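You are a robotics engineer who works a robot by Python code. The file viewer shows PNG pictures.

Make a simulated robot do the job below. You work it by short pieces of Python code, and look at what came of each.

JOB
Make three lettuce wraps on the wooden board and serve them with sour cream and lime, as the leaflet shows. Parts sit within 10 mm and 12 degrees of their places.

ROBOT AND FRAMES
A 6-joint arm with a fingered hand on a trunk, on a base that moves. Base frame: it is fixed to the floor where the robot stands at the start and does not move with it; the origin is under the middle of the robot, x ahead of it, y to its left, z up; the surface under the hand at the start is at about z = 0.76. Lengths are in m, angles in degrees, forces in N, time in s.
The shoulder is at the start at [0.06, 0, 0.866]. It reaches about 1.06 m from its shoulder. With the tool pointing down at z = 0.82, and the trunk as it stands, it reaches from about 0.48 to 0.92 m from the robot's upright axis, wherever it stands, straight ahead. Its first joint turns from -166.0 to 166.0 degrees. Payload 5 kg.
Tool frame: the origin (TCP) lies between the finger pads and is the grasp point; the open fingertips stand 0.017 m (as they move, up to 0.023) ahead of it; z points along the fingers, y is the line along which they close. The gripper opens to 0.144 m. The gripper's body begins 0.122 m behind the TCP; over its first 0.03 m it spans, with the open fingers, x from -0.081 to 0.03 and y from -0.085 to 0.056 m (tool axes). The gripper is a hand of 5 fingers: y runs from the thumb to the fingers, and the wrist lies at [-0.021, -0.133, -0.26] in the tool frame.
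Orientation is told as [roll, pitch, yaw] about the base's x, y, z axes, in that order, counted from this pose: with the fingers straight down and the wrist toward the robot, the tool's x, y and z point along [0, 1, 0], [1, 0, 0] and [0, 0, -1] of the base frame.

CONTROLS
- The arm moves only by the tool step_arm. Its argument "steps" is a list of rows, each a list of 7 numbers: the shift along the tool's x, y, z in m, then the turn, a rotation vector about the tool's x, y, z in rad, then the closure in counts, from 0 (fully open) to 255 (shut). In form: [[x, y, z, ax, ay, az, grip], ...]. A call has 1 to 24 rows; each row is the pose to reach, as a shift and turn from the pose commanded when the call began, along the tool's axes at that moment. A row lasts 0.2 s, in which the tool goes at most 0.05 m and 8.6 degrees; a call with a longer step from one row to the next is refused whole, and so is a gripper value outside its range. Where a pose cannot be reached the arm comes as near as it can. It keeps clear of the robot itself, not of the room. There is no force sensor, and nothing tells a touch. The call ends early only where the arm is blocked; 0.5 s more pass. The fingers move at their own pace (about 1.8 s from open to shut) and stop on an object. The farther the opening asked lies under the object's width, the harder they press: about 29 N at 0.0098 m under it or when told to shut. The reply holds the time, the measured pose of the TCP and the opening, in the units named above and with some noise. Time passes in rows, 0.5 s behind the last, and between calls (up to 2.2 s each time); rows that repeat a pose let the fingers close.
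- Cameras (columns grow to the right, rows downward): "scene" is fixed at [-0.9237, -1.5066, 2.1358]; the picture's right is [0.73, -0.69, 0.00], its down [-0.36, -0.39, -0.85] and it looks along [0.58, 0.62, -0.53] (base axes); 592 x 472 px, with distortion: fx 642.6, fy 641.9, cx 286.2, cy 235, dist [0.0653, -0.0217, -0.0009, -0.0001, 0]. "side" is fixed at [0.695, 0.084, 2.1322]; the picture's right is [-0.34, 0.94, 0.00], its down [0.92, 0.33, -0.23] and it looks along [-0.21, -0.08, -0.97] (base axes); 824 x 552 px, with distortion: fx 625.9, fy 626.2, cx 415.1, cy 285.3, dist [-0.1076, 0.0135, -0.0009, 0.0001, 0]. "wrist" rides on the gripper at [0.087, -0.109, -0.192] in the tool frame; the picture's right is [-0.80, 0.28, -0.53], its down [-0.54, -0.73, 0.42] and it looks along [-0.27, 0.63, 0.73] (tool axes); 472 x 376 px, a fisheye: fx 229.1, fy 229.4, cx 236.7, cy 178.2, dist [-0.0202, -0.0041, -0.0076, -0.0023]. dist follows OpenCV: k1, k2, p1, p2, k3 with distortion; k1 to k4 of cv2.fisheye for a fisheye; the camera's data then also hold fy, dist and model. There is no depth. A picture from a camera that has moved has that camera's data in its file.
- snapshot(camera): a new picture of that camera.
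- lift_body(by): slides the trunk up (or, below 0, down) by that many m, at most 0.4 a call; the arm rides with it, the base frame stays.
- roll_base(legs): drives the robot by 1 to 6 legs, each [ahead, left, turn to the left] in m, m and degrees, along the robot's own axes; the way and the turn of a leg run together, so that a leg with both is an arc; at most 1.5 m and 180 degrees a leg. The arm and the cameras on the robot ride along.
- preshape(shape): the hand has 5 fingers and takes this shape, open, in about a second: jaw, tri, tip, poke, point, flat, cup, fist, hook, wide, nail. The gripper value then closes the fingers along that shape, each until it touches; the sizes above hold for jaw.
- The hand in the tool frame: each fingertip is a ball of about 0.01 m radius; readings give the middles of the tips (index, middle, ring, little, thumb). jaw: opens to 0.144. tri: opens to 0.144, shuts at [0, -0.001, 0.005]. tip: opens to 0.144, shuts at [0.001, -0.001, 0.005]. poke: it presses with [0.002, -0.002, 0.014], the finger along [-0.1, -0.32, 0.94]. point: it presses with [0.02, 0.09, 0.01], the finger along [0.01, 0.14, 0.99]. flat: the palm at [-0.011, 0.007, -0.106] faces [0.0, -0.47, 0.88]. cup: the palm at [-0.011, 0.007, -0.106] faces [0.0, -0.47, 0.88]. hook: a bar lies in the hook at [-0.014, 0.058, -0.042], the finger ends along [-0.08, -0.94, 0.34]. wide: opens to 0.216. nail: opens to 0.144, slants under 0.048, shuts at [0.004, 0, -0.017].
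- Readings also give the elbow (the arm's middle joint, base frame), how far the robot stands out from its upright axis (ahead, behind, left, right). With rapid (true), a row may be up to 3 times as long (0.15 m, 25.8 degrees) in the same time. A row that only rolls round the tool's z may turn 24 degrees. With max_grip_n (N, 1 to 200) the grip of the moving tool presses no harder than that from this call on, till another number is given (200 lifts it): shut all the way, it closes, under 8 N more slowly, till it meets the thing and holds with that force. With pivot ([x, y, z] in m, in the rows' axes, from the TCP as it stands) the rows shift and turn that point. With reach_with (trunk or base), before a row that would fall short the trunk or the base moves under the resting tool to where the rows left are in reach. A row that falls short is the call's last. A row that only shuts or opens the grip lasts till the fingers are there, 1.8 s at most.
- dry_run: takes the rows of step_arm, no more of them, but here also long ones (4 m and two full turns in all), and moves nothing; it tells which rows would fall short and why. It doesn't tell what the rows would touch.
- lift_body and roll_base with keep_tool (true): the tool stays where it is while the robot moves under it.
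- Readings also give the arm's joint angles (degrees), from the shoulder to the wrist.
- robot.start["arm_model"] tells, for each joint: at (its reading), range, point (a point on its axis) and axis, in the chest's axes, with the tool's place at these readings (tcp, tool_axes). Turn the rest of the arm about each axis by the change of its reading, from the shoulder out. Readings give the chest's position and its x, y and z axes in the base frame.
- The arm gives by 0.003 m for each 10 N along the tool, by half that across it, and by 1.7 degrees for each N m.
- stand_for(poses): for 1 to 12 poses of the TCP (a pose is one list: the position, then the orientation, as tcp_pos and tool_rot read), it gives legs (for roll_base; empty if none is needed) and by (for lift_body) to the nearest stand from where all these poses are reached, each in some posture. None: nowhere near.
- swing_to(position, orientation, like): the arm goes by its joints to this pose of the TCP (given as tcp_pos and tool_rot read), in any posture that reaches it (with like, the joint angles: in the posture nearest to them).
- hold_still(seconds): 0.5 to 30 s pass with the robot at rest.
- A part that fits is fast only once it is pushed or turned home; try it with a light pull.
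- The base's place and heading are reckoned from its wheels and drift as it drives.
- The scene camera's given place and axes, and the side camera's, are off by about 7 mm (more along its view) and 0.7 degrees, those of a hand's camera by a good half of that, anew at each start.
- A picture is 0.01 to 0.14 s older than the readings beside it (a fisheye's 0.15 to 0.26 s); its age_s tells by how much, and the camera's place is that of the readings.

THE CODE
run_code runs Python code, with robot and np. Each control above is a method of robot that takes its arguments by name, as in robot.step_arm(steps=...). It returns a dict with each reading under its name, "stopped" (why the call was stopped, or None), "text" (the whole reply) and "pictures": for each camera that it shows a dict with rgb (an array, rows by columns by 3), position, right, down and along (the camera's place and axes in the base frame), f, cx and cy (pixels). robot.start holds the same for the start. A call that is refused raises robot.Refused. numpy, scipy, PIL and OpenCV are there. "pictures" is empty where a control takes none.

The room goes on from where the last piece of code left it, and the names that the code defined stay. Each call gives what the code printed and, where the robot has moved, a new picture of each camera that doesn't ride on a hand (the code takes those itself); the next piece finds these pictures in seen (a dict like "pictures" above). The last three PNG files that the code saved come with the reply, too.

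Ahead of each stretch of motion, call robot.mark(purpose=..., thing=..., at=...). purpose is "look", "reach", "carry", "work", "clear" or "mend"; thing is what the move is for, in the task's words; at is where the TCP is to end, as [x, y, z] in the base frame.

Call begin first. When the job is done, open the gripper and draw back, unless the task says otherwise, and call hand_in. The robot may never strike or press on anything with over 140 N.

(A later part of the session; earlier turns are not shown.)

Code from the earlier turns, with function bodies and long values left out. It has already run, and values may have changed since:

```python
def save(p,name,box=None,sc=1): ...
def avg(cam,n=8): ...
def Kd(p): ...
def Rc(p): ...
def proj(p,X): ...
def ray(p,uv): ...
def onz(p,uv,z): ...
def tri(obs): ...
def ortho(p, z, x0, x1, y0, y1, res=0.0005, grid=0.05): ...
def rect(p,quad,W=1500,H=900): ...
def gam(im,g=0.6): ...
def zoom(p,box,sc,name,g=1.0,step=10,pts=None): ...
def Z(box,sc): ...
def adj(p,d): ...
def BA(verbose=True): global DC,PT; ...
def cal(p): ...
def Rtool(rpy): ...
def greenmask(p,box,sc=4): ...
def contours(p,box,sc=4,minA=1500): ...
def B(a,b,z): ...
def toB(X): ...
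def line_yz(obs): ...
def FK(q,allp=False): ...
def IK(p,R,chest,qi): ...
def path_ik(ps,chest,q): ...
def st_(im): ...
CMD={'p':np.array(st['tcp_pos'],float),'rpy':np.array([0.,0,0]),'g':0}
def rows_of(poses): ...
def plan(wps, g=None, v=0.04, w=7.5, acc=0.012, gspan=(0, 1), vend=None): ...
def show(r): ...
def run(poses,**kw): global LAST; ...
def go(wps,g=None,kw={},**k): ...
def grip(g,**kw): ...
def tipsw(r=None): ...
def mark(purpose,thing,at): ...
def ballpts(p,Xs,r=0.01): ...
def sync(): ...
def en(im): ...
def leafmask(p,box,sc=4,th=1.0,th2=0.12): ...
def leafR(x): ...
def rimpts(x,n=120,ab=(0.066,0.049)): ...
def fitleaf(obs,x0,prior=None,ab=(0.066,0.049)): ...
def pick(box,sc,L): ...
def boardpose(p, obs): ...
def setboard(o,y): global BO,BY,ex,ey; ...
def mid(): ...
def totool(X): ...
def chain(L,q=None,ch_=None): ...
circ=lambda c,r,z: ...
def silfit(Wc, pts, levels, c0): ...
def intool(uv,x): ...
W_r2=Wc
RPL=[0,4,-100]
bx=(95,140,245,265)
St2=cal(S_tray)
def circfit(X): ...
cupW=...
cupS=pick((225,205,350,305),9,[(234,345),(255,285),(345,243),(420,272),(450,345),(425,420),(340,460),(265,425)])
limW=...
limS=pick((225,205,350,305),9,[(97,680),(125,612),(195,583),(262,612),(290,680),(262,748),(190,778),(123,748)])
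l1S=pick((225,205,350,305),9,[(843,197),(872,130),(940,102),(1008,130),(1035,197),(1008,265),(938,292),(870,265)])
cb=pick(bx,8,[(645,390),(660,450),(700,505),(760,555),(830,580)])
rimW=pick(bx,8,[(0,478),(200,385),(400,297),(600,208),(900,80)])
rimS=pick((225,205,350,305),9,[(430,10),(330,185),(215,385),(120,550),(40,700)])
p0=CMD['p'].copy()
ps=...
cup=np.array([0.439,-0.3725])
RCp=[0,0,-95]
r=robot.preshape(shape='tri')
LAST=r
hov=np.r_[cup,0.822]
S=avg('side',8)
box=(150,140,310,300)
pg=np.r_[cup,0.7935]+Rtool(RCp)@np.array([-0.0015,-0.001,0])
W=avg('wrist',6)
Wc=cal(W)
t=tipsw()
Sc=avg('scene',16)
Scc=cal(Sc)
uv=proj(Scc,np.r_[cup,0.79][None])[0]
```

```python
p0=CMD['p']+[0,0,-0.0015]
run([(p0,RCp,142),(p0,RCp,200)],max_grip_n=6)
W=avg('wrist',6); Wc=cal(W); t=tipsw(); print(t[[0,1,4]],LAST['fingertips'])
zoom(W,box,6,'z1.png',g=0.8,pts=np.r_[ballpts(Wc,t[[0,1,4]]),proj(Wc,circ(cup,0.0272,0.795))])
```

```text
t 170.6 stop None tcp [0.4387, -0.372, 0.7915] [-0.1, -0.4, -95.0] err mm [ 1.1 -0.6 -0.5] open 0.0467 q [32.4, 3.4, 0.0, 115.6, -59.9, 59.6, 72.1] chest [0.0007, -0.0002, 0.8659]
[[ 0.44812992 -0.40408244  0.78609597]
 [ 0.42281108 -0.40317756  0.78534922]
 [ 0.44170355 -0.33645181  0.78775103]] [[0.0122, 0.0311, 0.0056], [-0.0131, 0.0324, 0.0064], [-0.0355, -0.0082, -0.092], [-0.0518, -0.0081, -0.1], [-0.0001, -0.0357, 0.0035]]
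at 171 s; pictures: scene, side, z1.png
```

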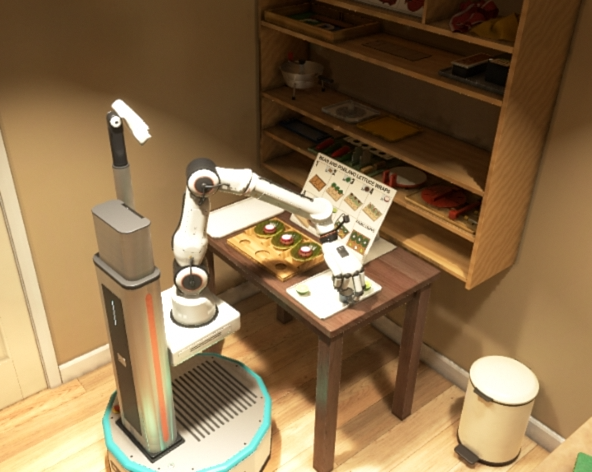

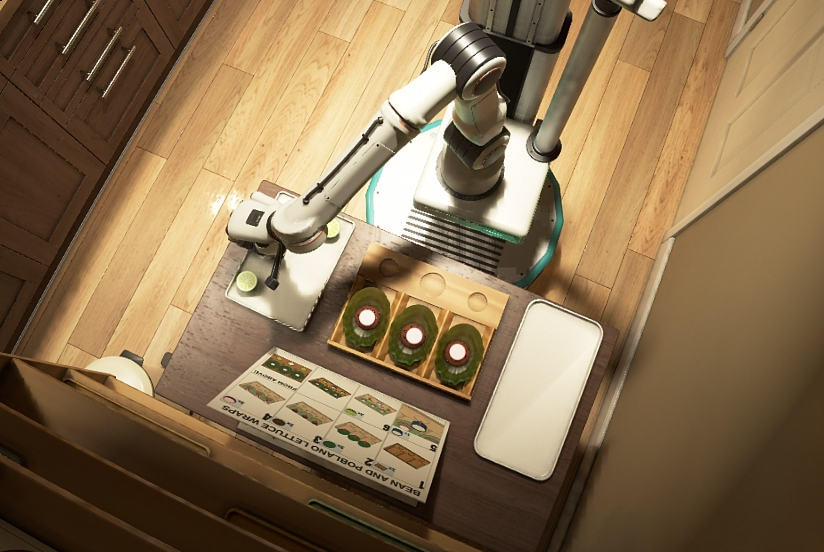

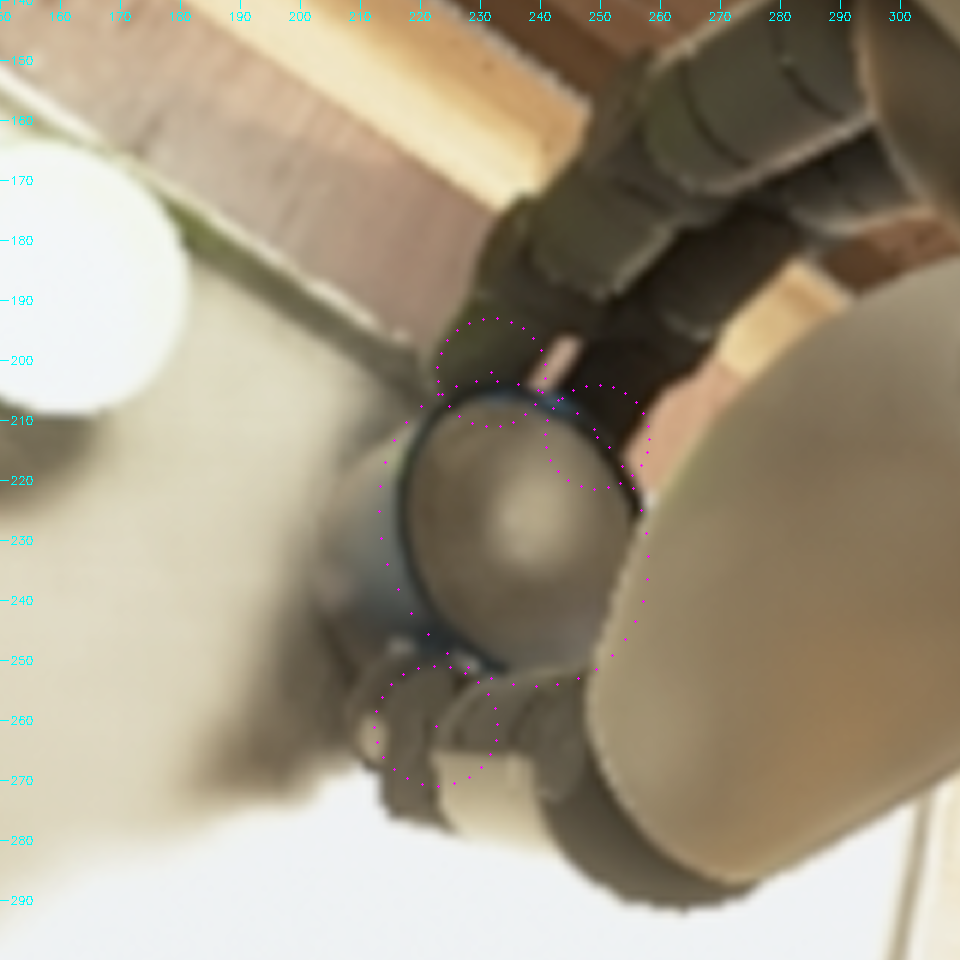

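```python
p0=CMD['p'].copy(); Pg=np.array(LAST['tcp_pos'])
W_g=Wc
mark('carry','sour cream cup',B(0,0,0.801))
run([(p0+[0,0,z],RCp,200) for z in (0.003,0.009,0.017,0.027,0.038)])
W=avg('wrist',6); Wc=cal(W); t=tipsw(); print(t[[0,1,4]],LAST['fingertips'])
dP=np.array(LAST['tcp_pos'])-Pg
zoom(W,box,6,'z1.png',g=0.8,pts=np.r_[proj(Wc,circ(cup,0.0272,0.795)+dP)])
S=avg('side',10)
save(gam(ortho(cal(S),0.777,0.34,0.47,-0.15,0.18,0.0003),1.3),'z2.png')
print(B(0,0,0.777),B(0,0.106,0.777),B(0,-0.106,0.777))
```

```text
t 172.0 stop None tcp [0.4392, -0.3714, 0.8305] [-0.1, -0.3, -95.0] err mm [ 1.6 -0.   0.5] open 0.0462 q [32.4, 1.1, 0.0, 112.5, -58.6, 64.5, 66.0] chest [0.0006, -0.0002, 0.8658]
[[ 0.44863075 -0.403473    0.82504163]
 [ 0.42331202 -0.40256682  0.82429261]
 [ 0.44220412 -0.33584534  0.8268133 ]] [[0.0122, 0.0311, 0.0056], [-0.0131, 0.0324, 0.0064], [-0.0356, -0.0069, -0.0918], [-0.0518, -0.0081, -0.1], [-0.0001, -0.0357, 0.0035]]
[0.394198   0.01551227 0.777     ] [0.39755535 0.12145909 0.777     ] [ 0.39084065 -0.09043455  0.777     ]
at 172 s; pictures: scene, side, z1.png, z2.png
```

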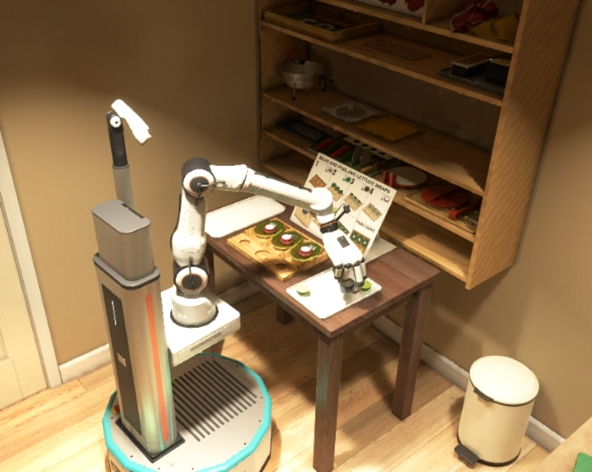

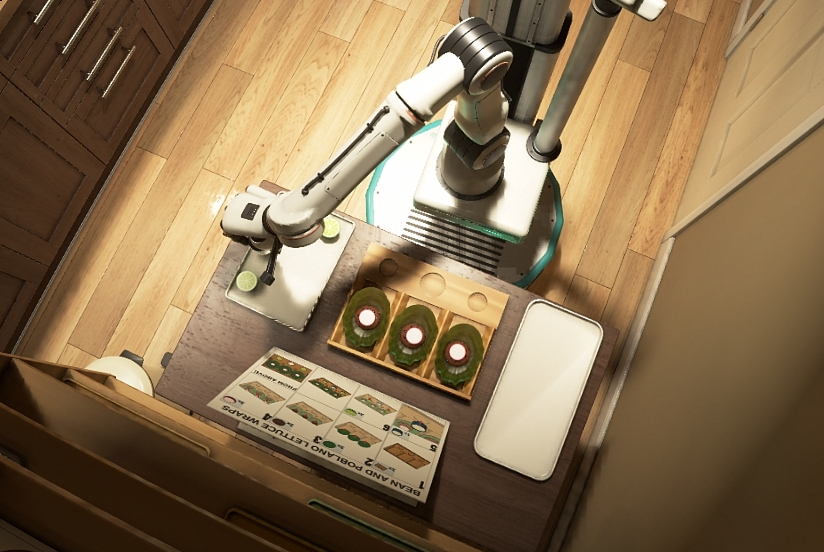

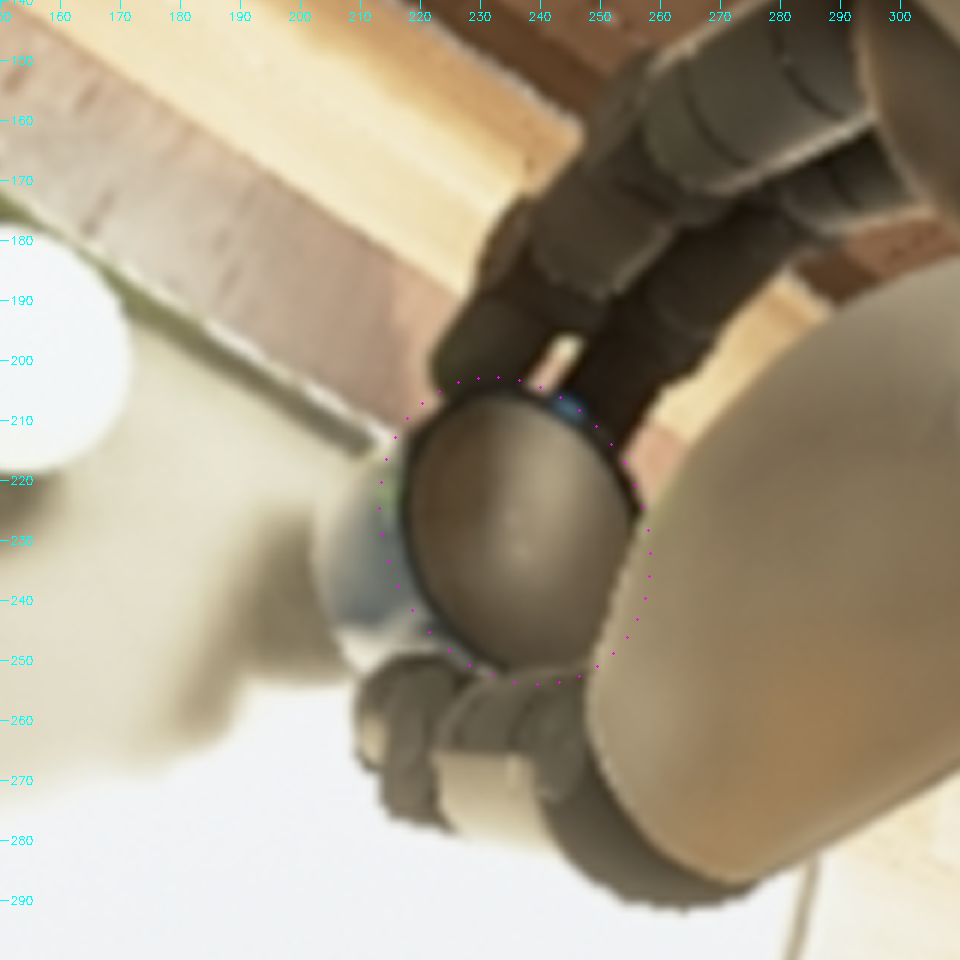

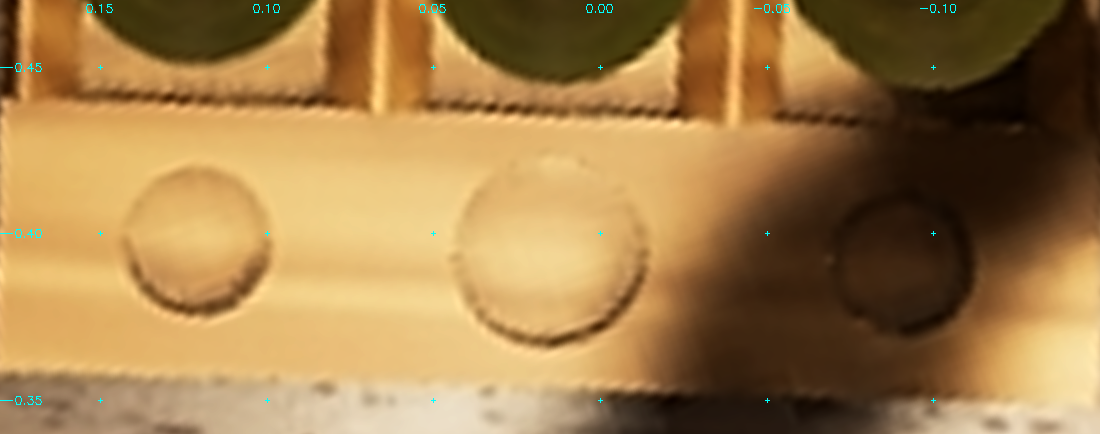

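```python
ct=np.array([-0.002,-0.0005,0.0275])
RPL=[0,0,-92]
pPl=np.array([0.3955,0.0155,0.773])-Rtool(RPL)@ct; print(pPl)
hov=pPl+[0,0,0.022]
mark('carry','sour cream cup',pPl)
poses=plan([(np.array([0.436,-0.335,0.852]),[0,0,-95]),(np.array([0.399,-0.03,0.852]),[0,0,-92.3]),(hov,RPL)],v=0.036,acc=0.008)
print(robot.dry_run(steps=rows_of(poses+[(pPl,RPL,200)]))['text'][:30],len(poses))
run(poses)
W=avg('wrist',8); Wc=cal(W)
box2=(175,180,275,280)
zoom(W,box2,10,'z1.png',g=0.7,pts=proj(Wc,circ([0.3955,0.0155],0.0288,0.777)))
save(W,'z3.png',sc=2)
```

```text
[0.39748133 0.01493051 0.8005    ]
every row is in reach
fingerti 15
t 175.5 stop None tcp [0.3955, 0.0166, 0.8235] [0.0, -0.1, -92.1] err mm [-2.   1.7  1. ] open 0.0462 q [-25.3, -12.1, 0.0, 127.0, -64.6, 102.7, 94.0] chest [0.0005, -0.0007, 0.867]
at 175 s; pictures: scene, side, z1.png, z3.png
```

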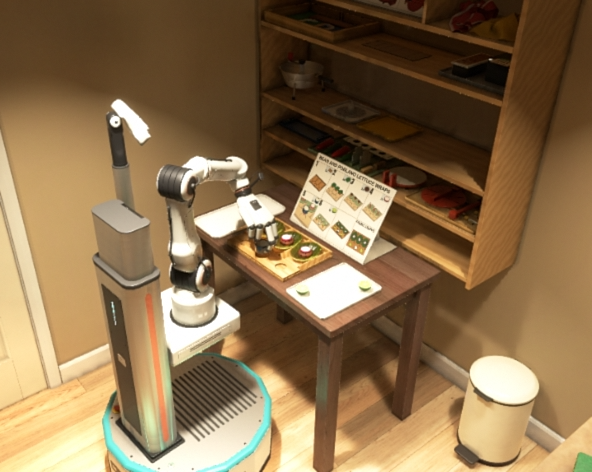

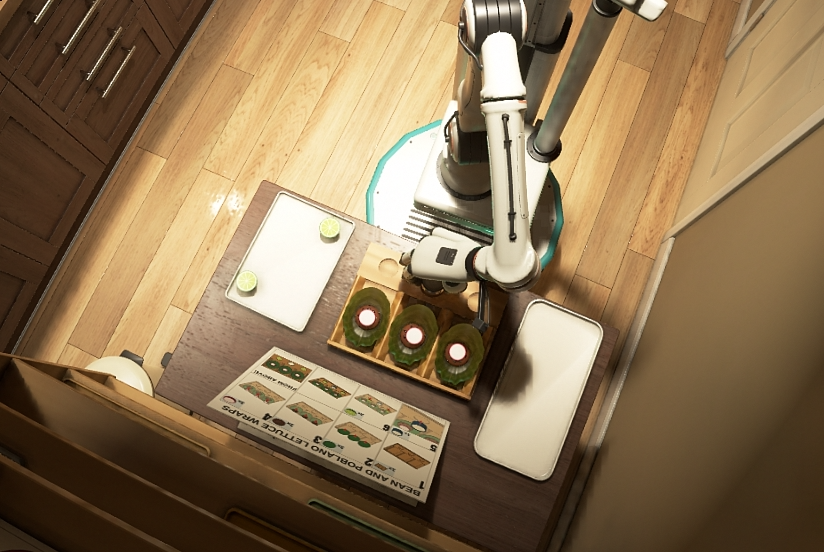

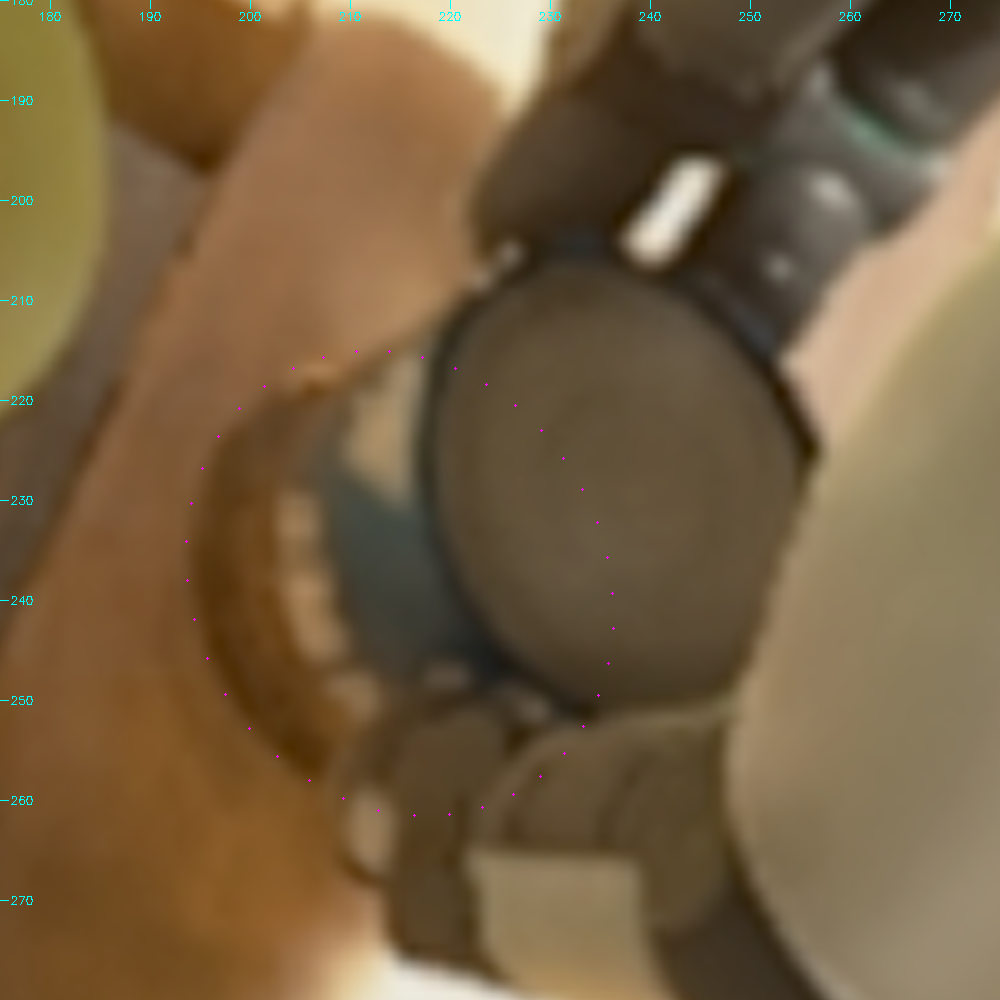

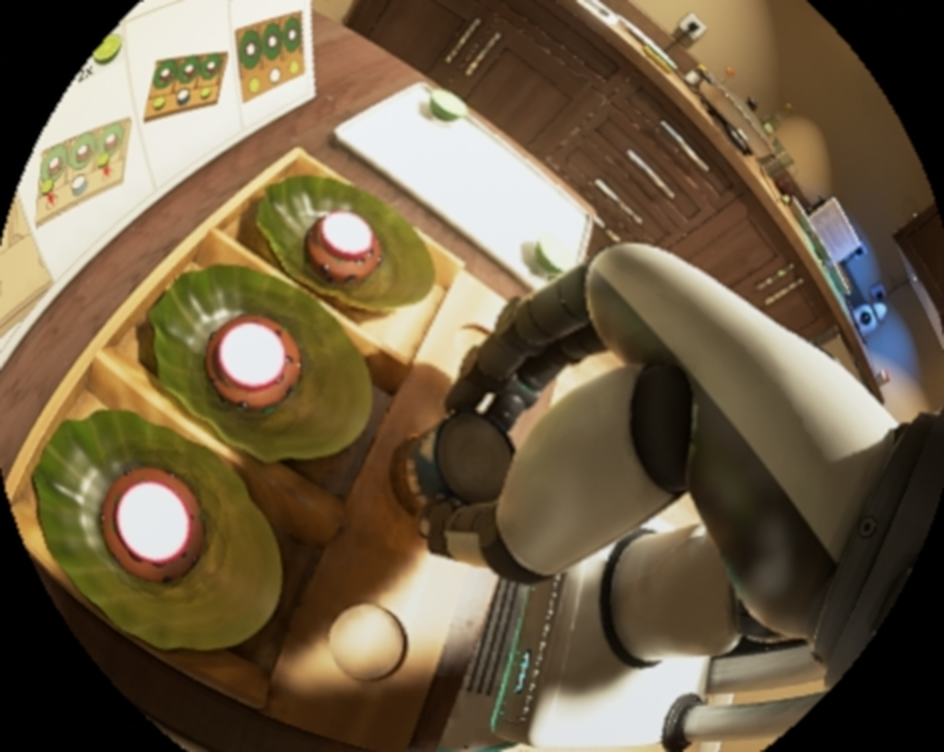

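```python
P=np.array(LAST['tcp_pos'])
rimp=pick(box2,10,[(418,440),(430,350),(470,285),(720,300),(780,375),(822,450),(435,570),(480,650),(545,700)])
zt=P[2]+0.0035
for z in (zt-0.002,zt,zt+0.002): print(z,circfit(onz(Wc,rimp,z)))
rec=pick(box2,10,[(192,560),(198,480),(225,425),(275,390),(205,645),(245,715),(305,770)])
cH,r_,H=silfit(Wc,rec,[(0.777,0.0285),(0.7771,0.0285)],np.array([0.3955,0.0155])); print(cH,r_)
bot=pick(box2,10,[(280,520),(282,590),(305,650),(300,450)])
cB,r_,H=silfit(Wc,bot,[(P[2]-0.0275,0.025),(P[2]-0.0274,0.025)],np.array([0.3955,0.0155])); print(cB,r_)
print(P+Rtool(LAST['tool_rot'])@ct)
S=avg('side',10)
save(gam(ortho(cal(S),0.81,0.34,0.47,-0.08,0.1,0.0002),0.7),'z2.png')
```

```text
0.825 (array([0.39459027, 0.01616784]), np.float64(0.025784214825685447), np.float64(0.0005245604874076549))
0.827 (array([0.39558734, 0.01728613]), np.float64(0.02551126461610857), np.float64(0.0005190075203717232))
0.829 (array([0.39658441, 0.01840442]), np.float64(0.025238314406533346), np.float64(0.0005134545533358096))
[0.39533118 0.0153225 ] [ 0.2 -0.3 -0.4  0.7 -0.1  0.   0.2]
[0.39511685 0.01850684] [ 0.  -0.2  0.1  0.1]
[0.39351791 0.01712499 0.79599917]
at 175 s; pictures: z2.png
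```

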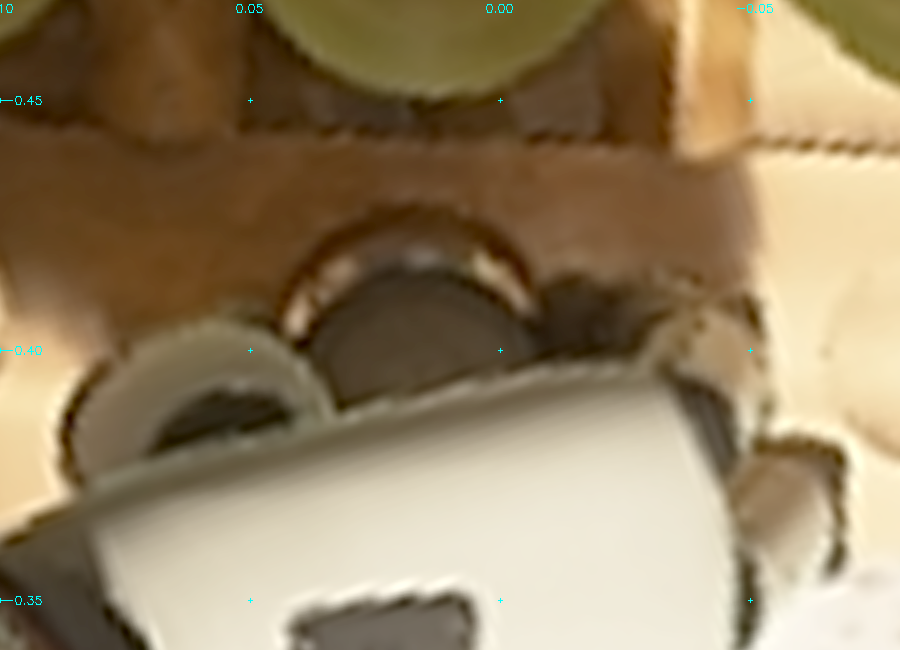

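```python
S_tray=S
sync()
pPl=np.r_[CMD['p'][:2]+[0.0,-0.0018],0.7995]
mark('carry','sour cream cup',pPl)
go([(pPl+[0,0,0.010],RPL),(pPl,RPL)],v=0.008,acc=0.004,vend=0.001)
W=avg('wrist',8); Wc=cal(W); print(tipsw()[[0,1,4]],LAST['fingertips'])
zoom(W,box2,10,'z1.png',g=0.6,pts=proj(Wc,circ(cH,0.0285,0.777)))
S=avg('side',10)
save(gam(ortho(cal(S),0.777,0.34,0.47,-0.08,0.1,0.0002),0.7),'z2.png')
```

```text
t 177.8 stop None tcp [0.3985, 0.0137, 0.7983] [0.0, -0.2, -91.7] err mm [ 3.  -1.1 -1.2] open 0.0463 q [-24.7, -10.4, 0.0, 129.0, -62.9, 97.8, 97.4] chest [0.0005, -0.0006, 0.867]
[[ 0.40977144 -0.01776759  0.79280859]
 [ 0.38444392 -0.01831924  0.79201314]
 [ 0.39945876  0.04937482  0.79467541]] [[0.0122, 0.0311, 0.0056], [-0.0131, 0.0324, 0.0064], [-0.0356, -0.0069, -0.0918], [-0.0518, -0.0081, -0.1], [-0.0001, -0.0357, 0.0035]]
at 178 s; pictures: scene, side, z1.png, z2.png
```

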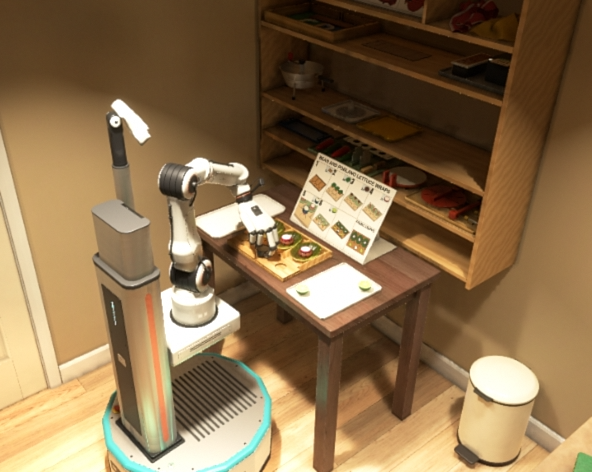

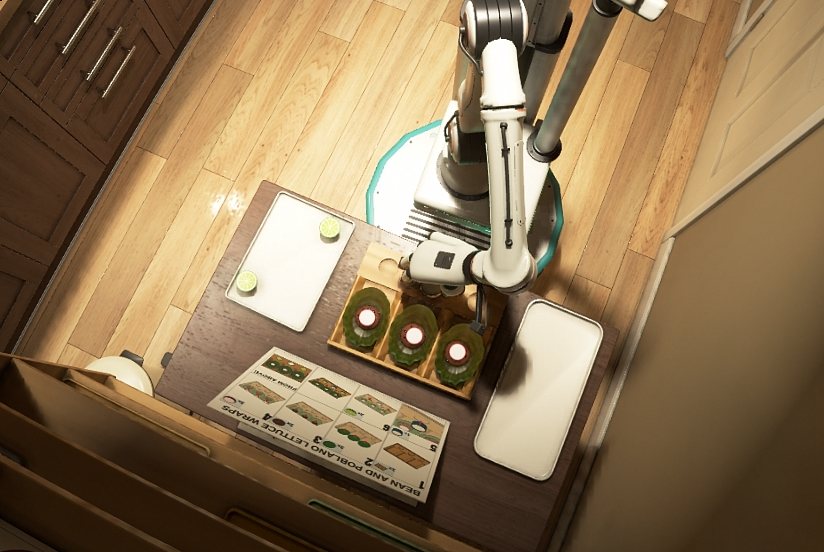

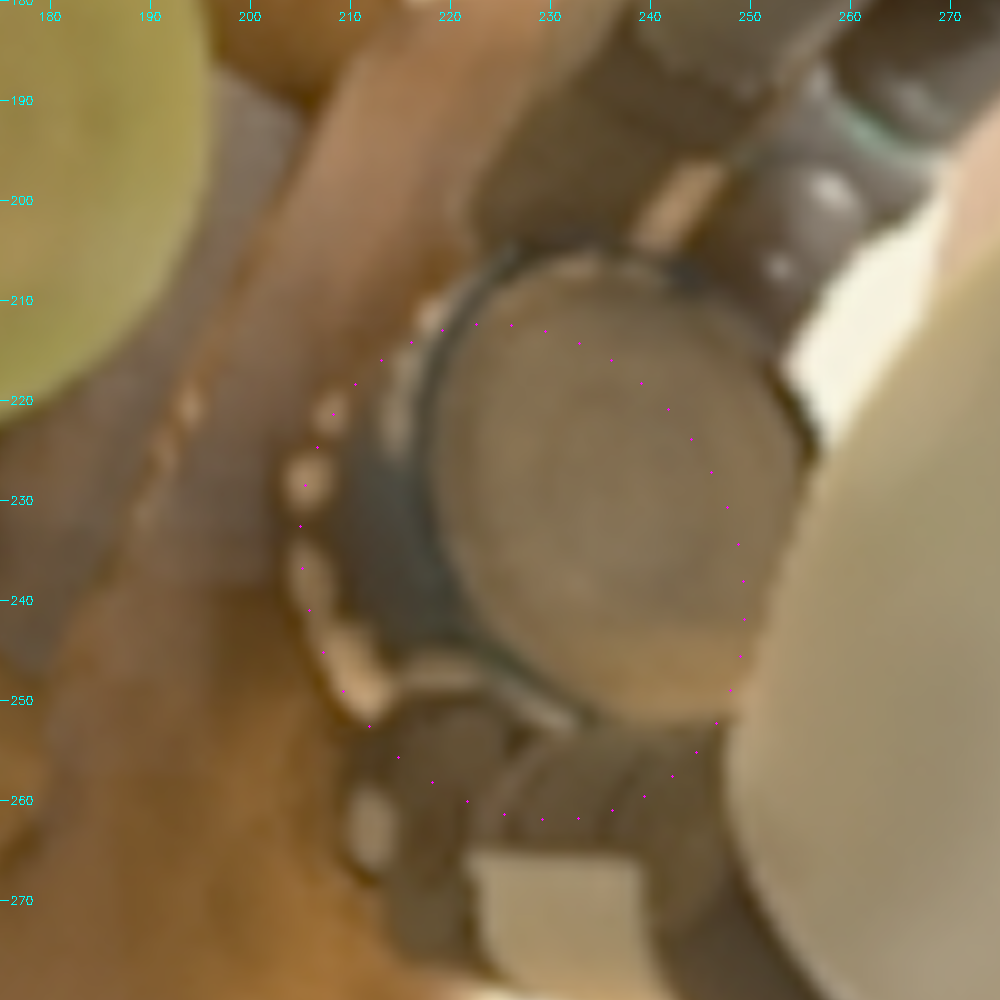

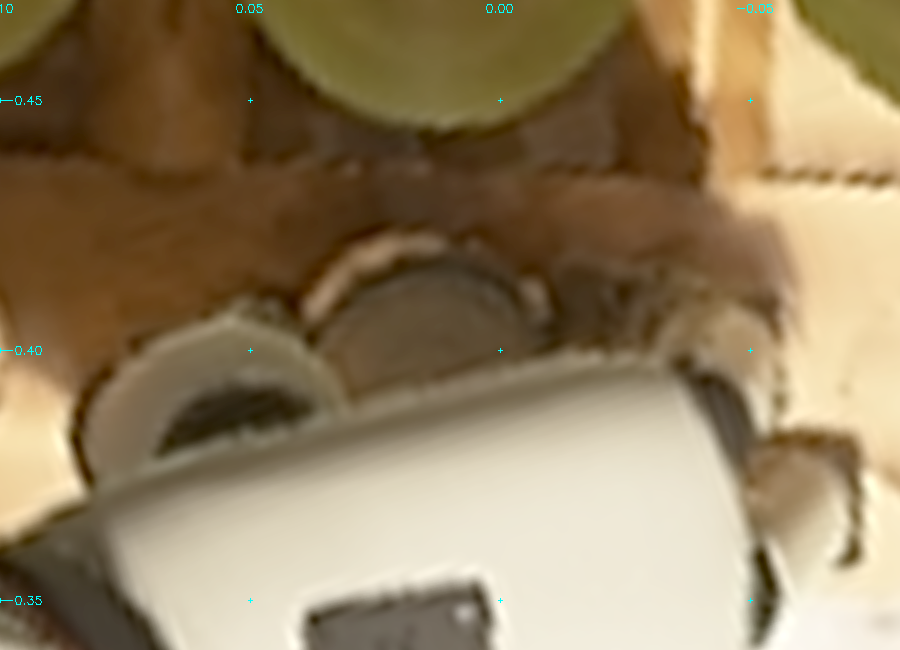

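```python
p0=CMD['p']+[-0.0018,0.0005,-0.002]
run([(p0,RPL,200)])
W=avg('wrist',8); Wc=cal(W); print(tipsw()[[0,1,4]],LAST['fingertips'])
zoom(W,box2,10,'z1.png',g=0.6,pts=proj(Wc,circ(cH,0.0285,0.777)))
St2=cal(S_tray)
save(gam(ortho(St2,0.774,0.29,0.61,-0.43,-0.18,0.0003),1.6),'z2.png')
```

```text
t 178.2 stop None tcp [0.398, 0.014, 0.7979] [0.2, -0.2, -91.5] err mm [ 4.3 -1.3  0.4] open 0.0468 q [-24.9, -10.5, 0.0, 129.2, -62.9, 97.7, 97.6] chest [0.0005, -0.0007, 0.8671]
[[ 0.40940068 -0.01742841  0.79245121]
 [ 0.38407818 -0.01806886  0.79156745]
 [ 0.39983117  0.04894813  0.79328102]] [[0.0122, 0.0311, 0.0056], [-0.0131, 0.0324, 0.0064], [-0.0356, -0.0069, -0.0918], [-0.0518, -0.0081, -0.1], [0.0009, -0.035, 0.0045]]
at 178 s; pictures: scene, side, z1.png, z2.png
```

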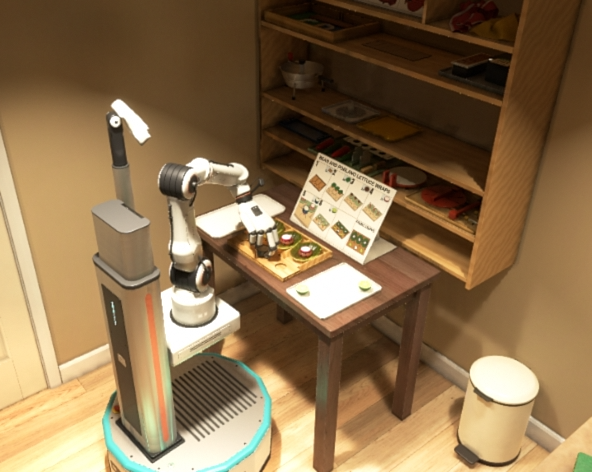

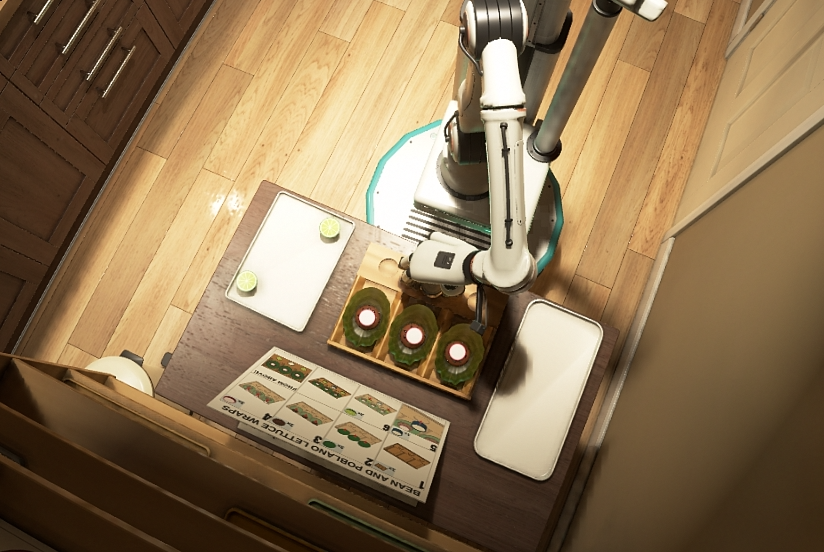

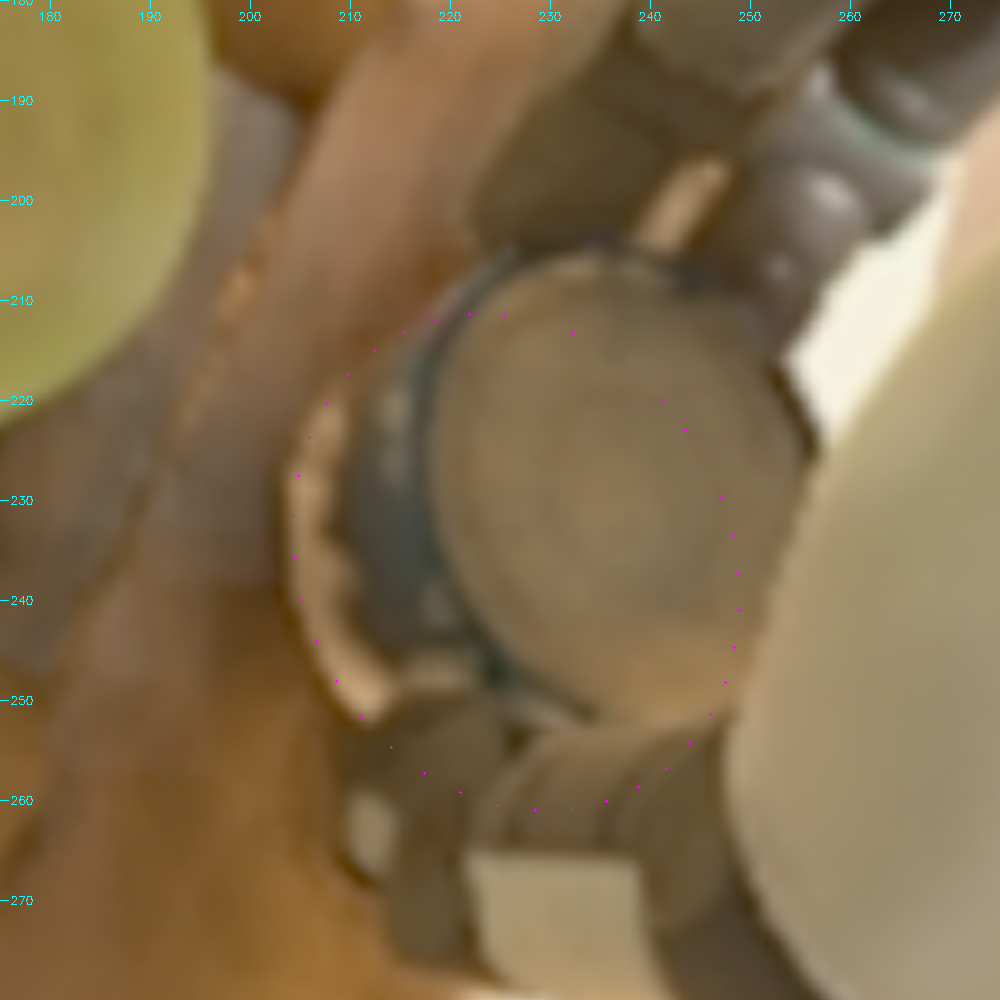

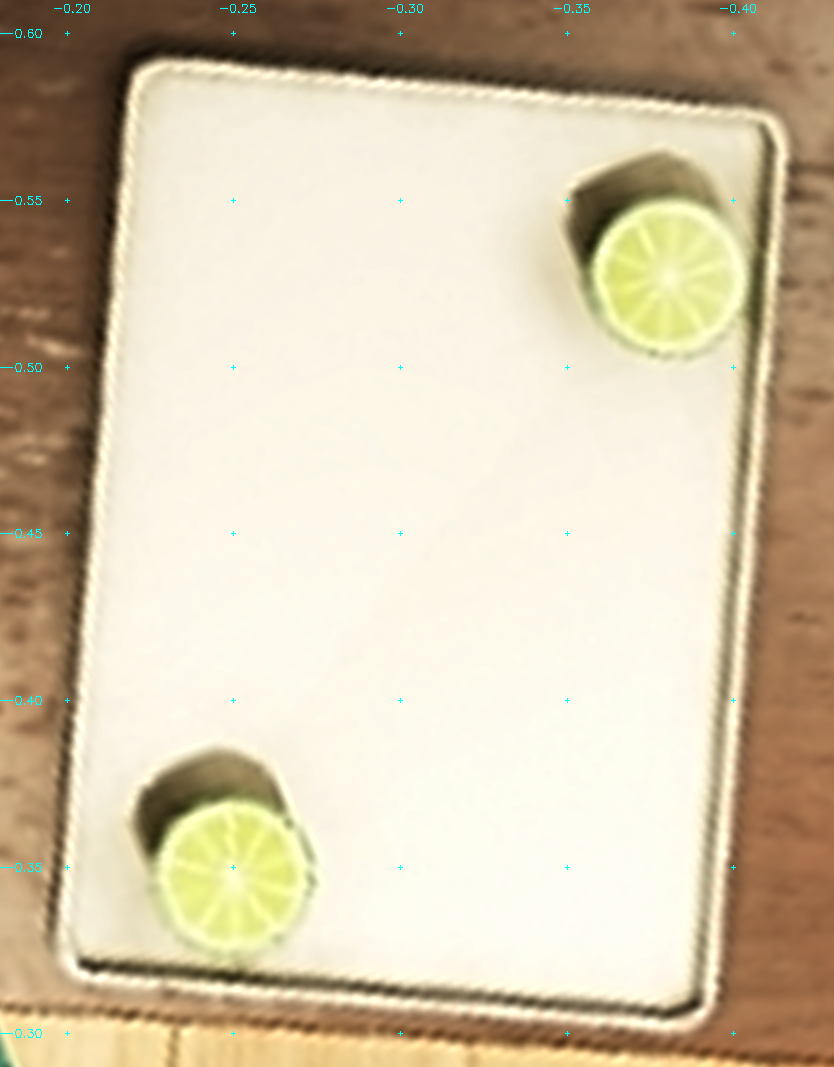

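```python
p0=CMD['p']+np.array([0.002,-0.0005,0])
mark('clear','sour cream cup',p0+[0,0,0.05])
run([(p0+[0,0,0.001],RPL,165),(p0+[0,0,0.002],RPL,145),(p0+[0,0,0.004],RPL,134),(p0+[0,0,0.013],RPL,132),(p0+[0,0,0.028],RPL,132)])
L1=np.array([0.3493,-0.2475]); RL=[0,0,-112]
hov=np.r_[L1,0.815]
mark('reach','lime half',np.r_[L1,0.7875])
go([(p0+[-0.001,-0.012,0.056],[0,0,-93]),(np.array([0.372,-0.13,0.858]),[0,0,-103]),(np.r_[L1+[0.002,0.012],0.84],[0,0,-111]),(hov,RL)],g=155,gspan=(0.4,0.85),v=0.045,w=8,acc=0.014)
W=avg('wrist',8); Wc=cal(W); S=avg('side',8)
t=tipsw(); print(t[[0,1,4]],LAST['opening'],LAST['fingertips'])
box=(150,150,310,310)
zoom(W,box,6,'z1.png',g=1.2,pts=np.r_[ballpts(Wc,t[[0,1,4]]),proj(Wc,circ(L1,0.024,0.784))])
save(gam(ortho(cal(S),0.797,0.35,0.62,-0.17,0.2,0.0003),0.9),'z2.png')
save(W,'z3.png',sc=2)
```

```text
t 179.7 stop None tcp [0.3992, 0.0136, 0.8245] [0.1, -0.1, -91.5] err mm [ 3.5 -1.2 -1. ] open 0.0693 q [-24.5, -12.2, 0.0, 126.7, -64.6, 102.2, 93.0] chest [0.0005, -0.0007, 0.8669]
t 182.2 stop None tcp [0.3525, -0.2491, 0.8144] [-0.2, 0.2, -111.8] err mm [ 3.2 -1.6 -0.6] open 0.0567 q [20.1, -13.3, 0.0, 129.1, -63.6, 83.8, 83.1] chest [0.0004, -0.0012, 0.867]
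[[ 0.35018656 -0.28875509  0.80812449]
 [ 0.3272354  -0.27990059  0.80870931]
 [ 0.36760779 -0.21183349  0.81103967]] 0.0567 [[0.0126, 0.0377, 0.0061], [-0.012, 0.038, 0.0056], [-0.0352, -0.0106, -0.0782], [-0.0514, -0.0123, -0.0877], [0.0002, -0.0402, 0.0035]]
at 182 s; pictures: scene, side, z1.png, z2.png, z3.png
```

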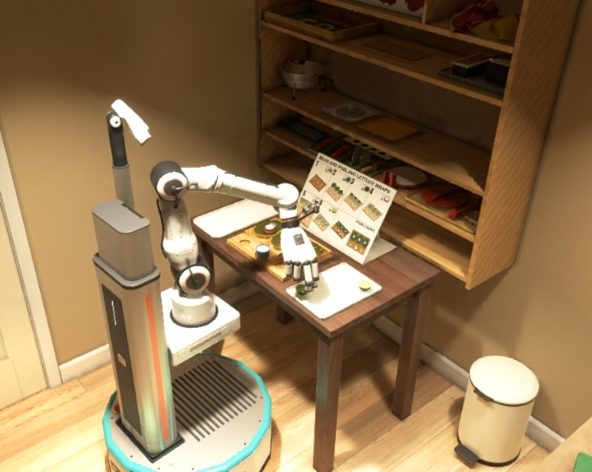

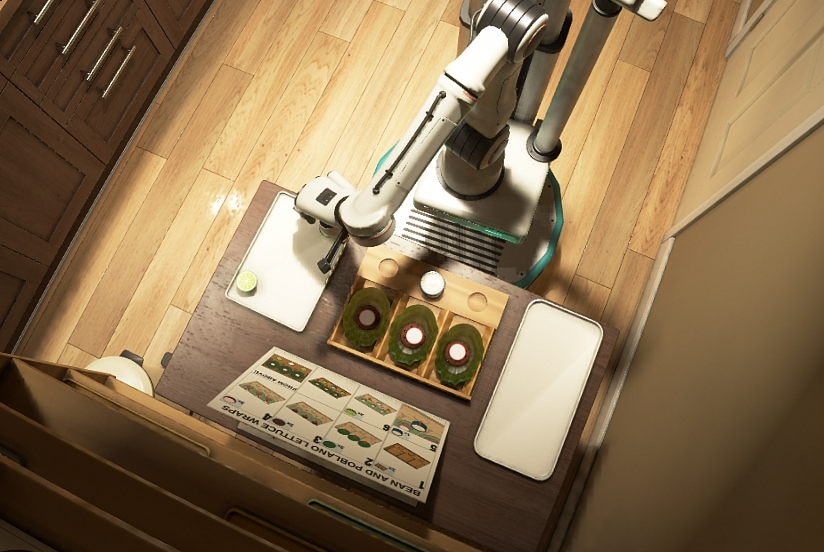

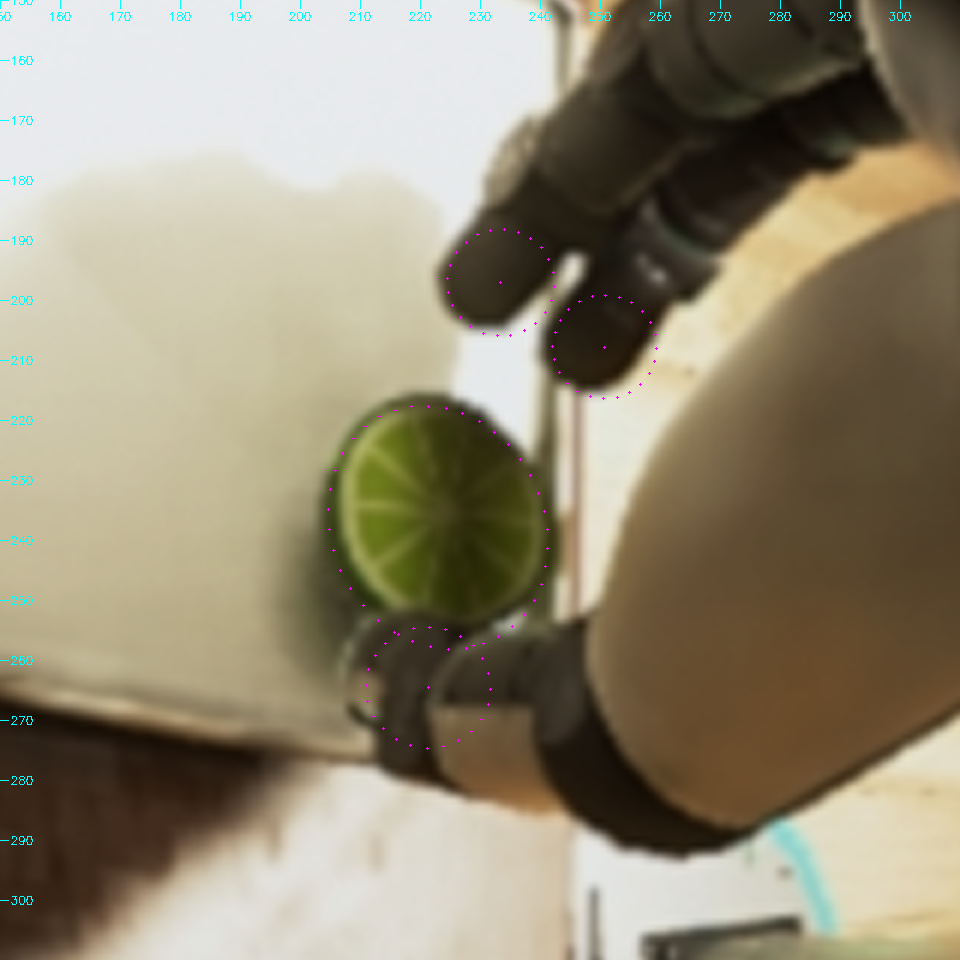

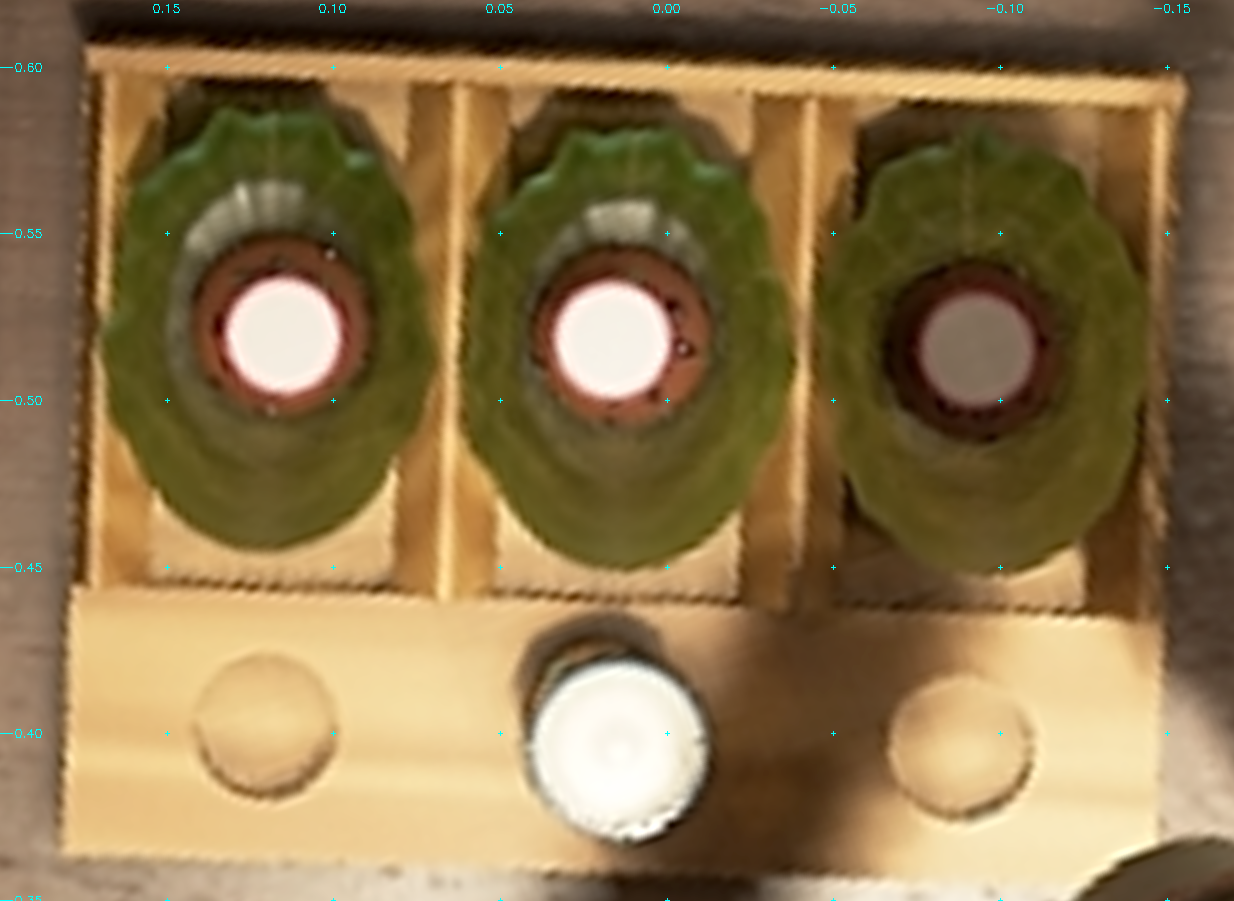

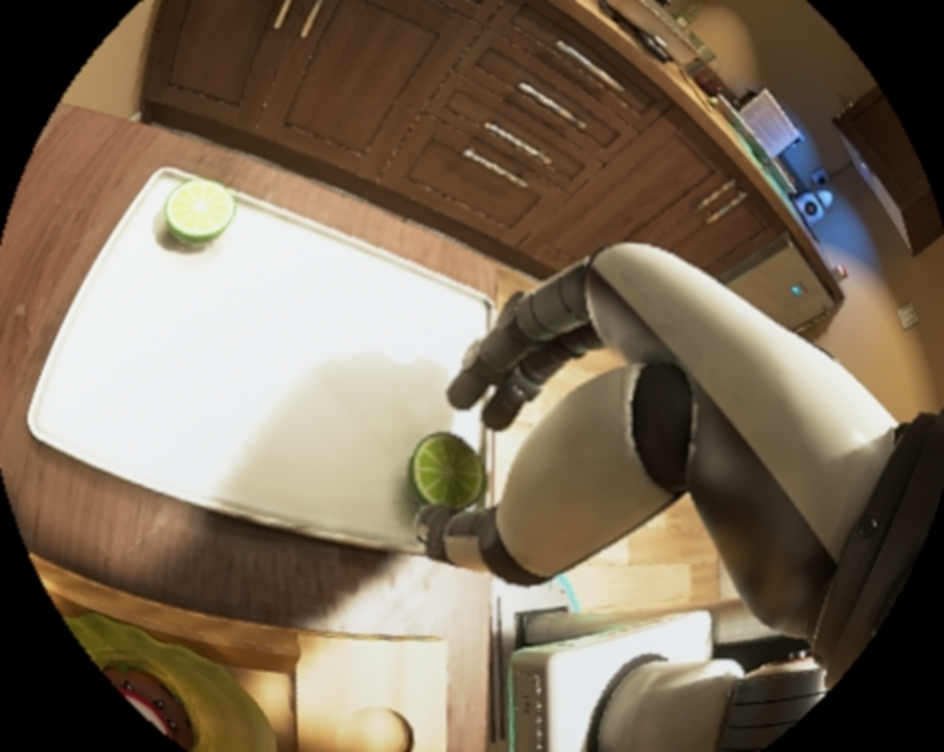

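```python
W_L1=Wc
lp=pick(box,6,[(334,490),(350,430),(415,394),(480,410),(535,470),(556,545),(535,600),(345,560)])
for z in (0.782,0.784,0.786): print(z,circfit(onz(Wc,lp,z)), onz(Wc,pick(box,6,[(443,510)]),z))
near=pick(box,6,[(570,60),(560,400),(556,470),(556,600)])
left=pick(box,6,[(0,682),(150,712),(300,742),(370,752)])
for z in (0.772,): print(np.round(onz(Wc,near,z),4)[:,:2].tolist(),np.round(onz(Wc,left,z),4)[:,:2].tolist())
im=gam(ortho(Wc,0.772,0.29,0.42,-0.32,-0.18,0.00015,grid=0.02),1.0); save(im,'z1.png')
```

```text
0.782 (array([ 0.34701991, -0.25009482]), np.float64(0.024670547579931985), np.float64(0.0004782264045991897)) [[ 0.347943   -0.25116787  0.782     ]]
0.784 (array([ 0.34816445, -0.24949462]), np.float64(0.024450785926788027), np.float64(0.00047396643327455993)) [[ 0.34907932 -0.25055811  0.784     ]]
0.786 (array([ 0.34930898, -0.24889442]), np.float64(0.024231024273644913), np.float64(0.0004697064619499232)) [[ 0.35021563 -0.24994835  0.786     ]]
[[0.3052, -0.3742], [0.3126, -0.2829], [0.3144, -0.2666], [0.3155, -0.2378]] [[0.4288, -0.2102], [0.4016, -0.2083], [0.3728, -0.2053], [0.3585, -0.2042]]
at 182 s; pictures: z1.png
```

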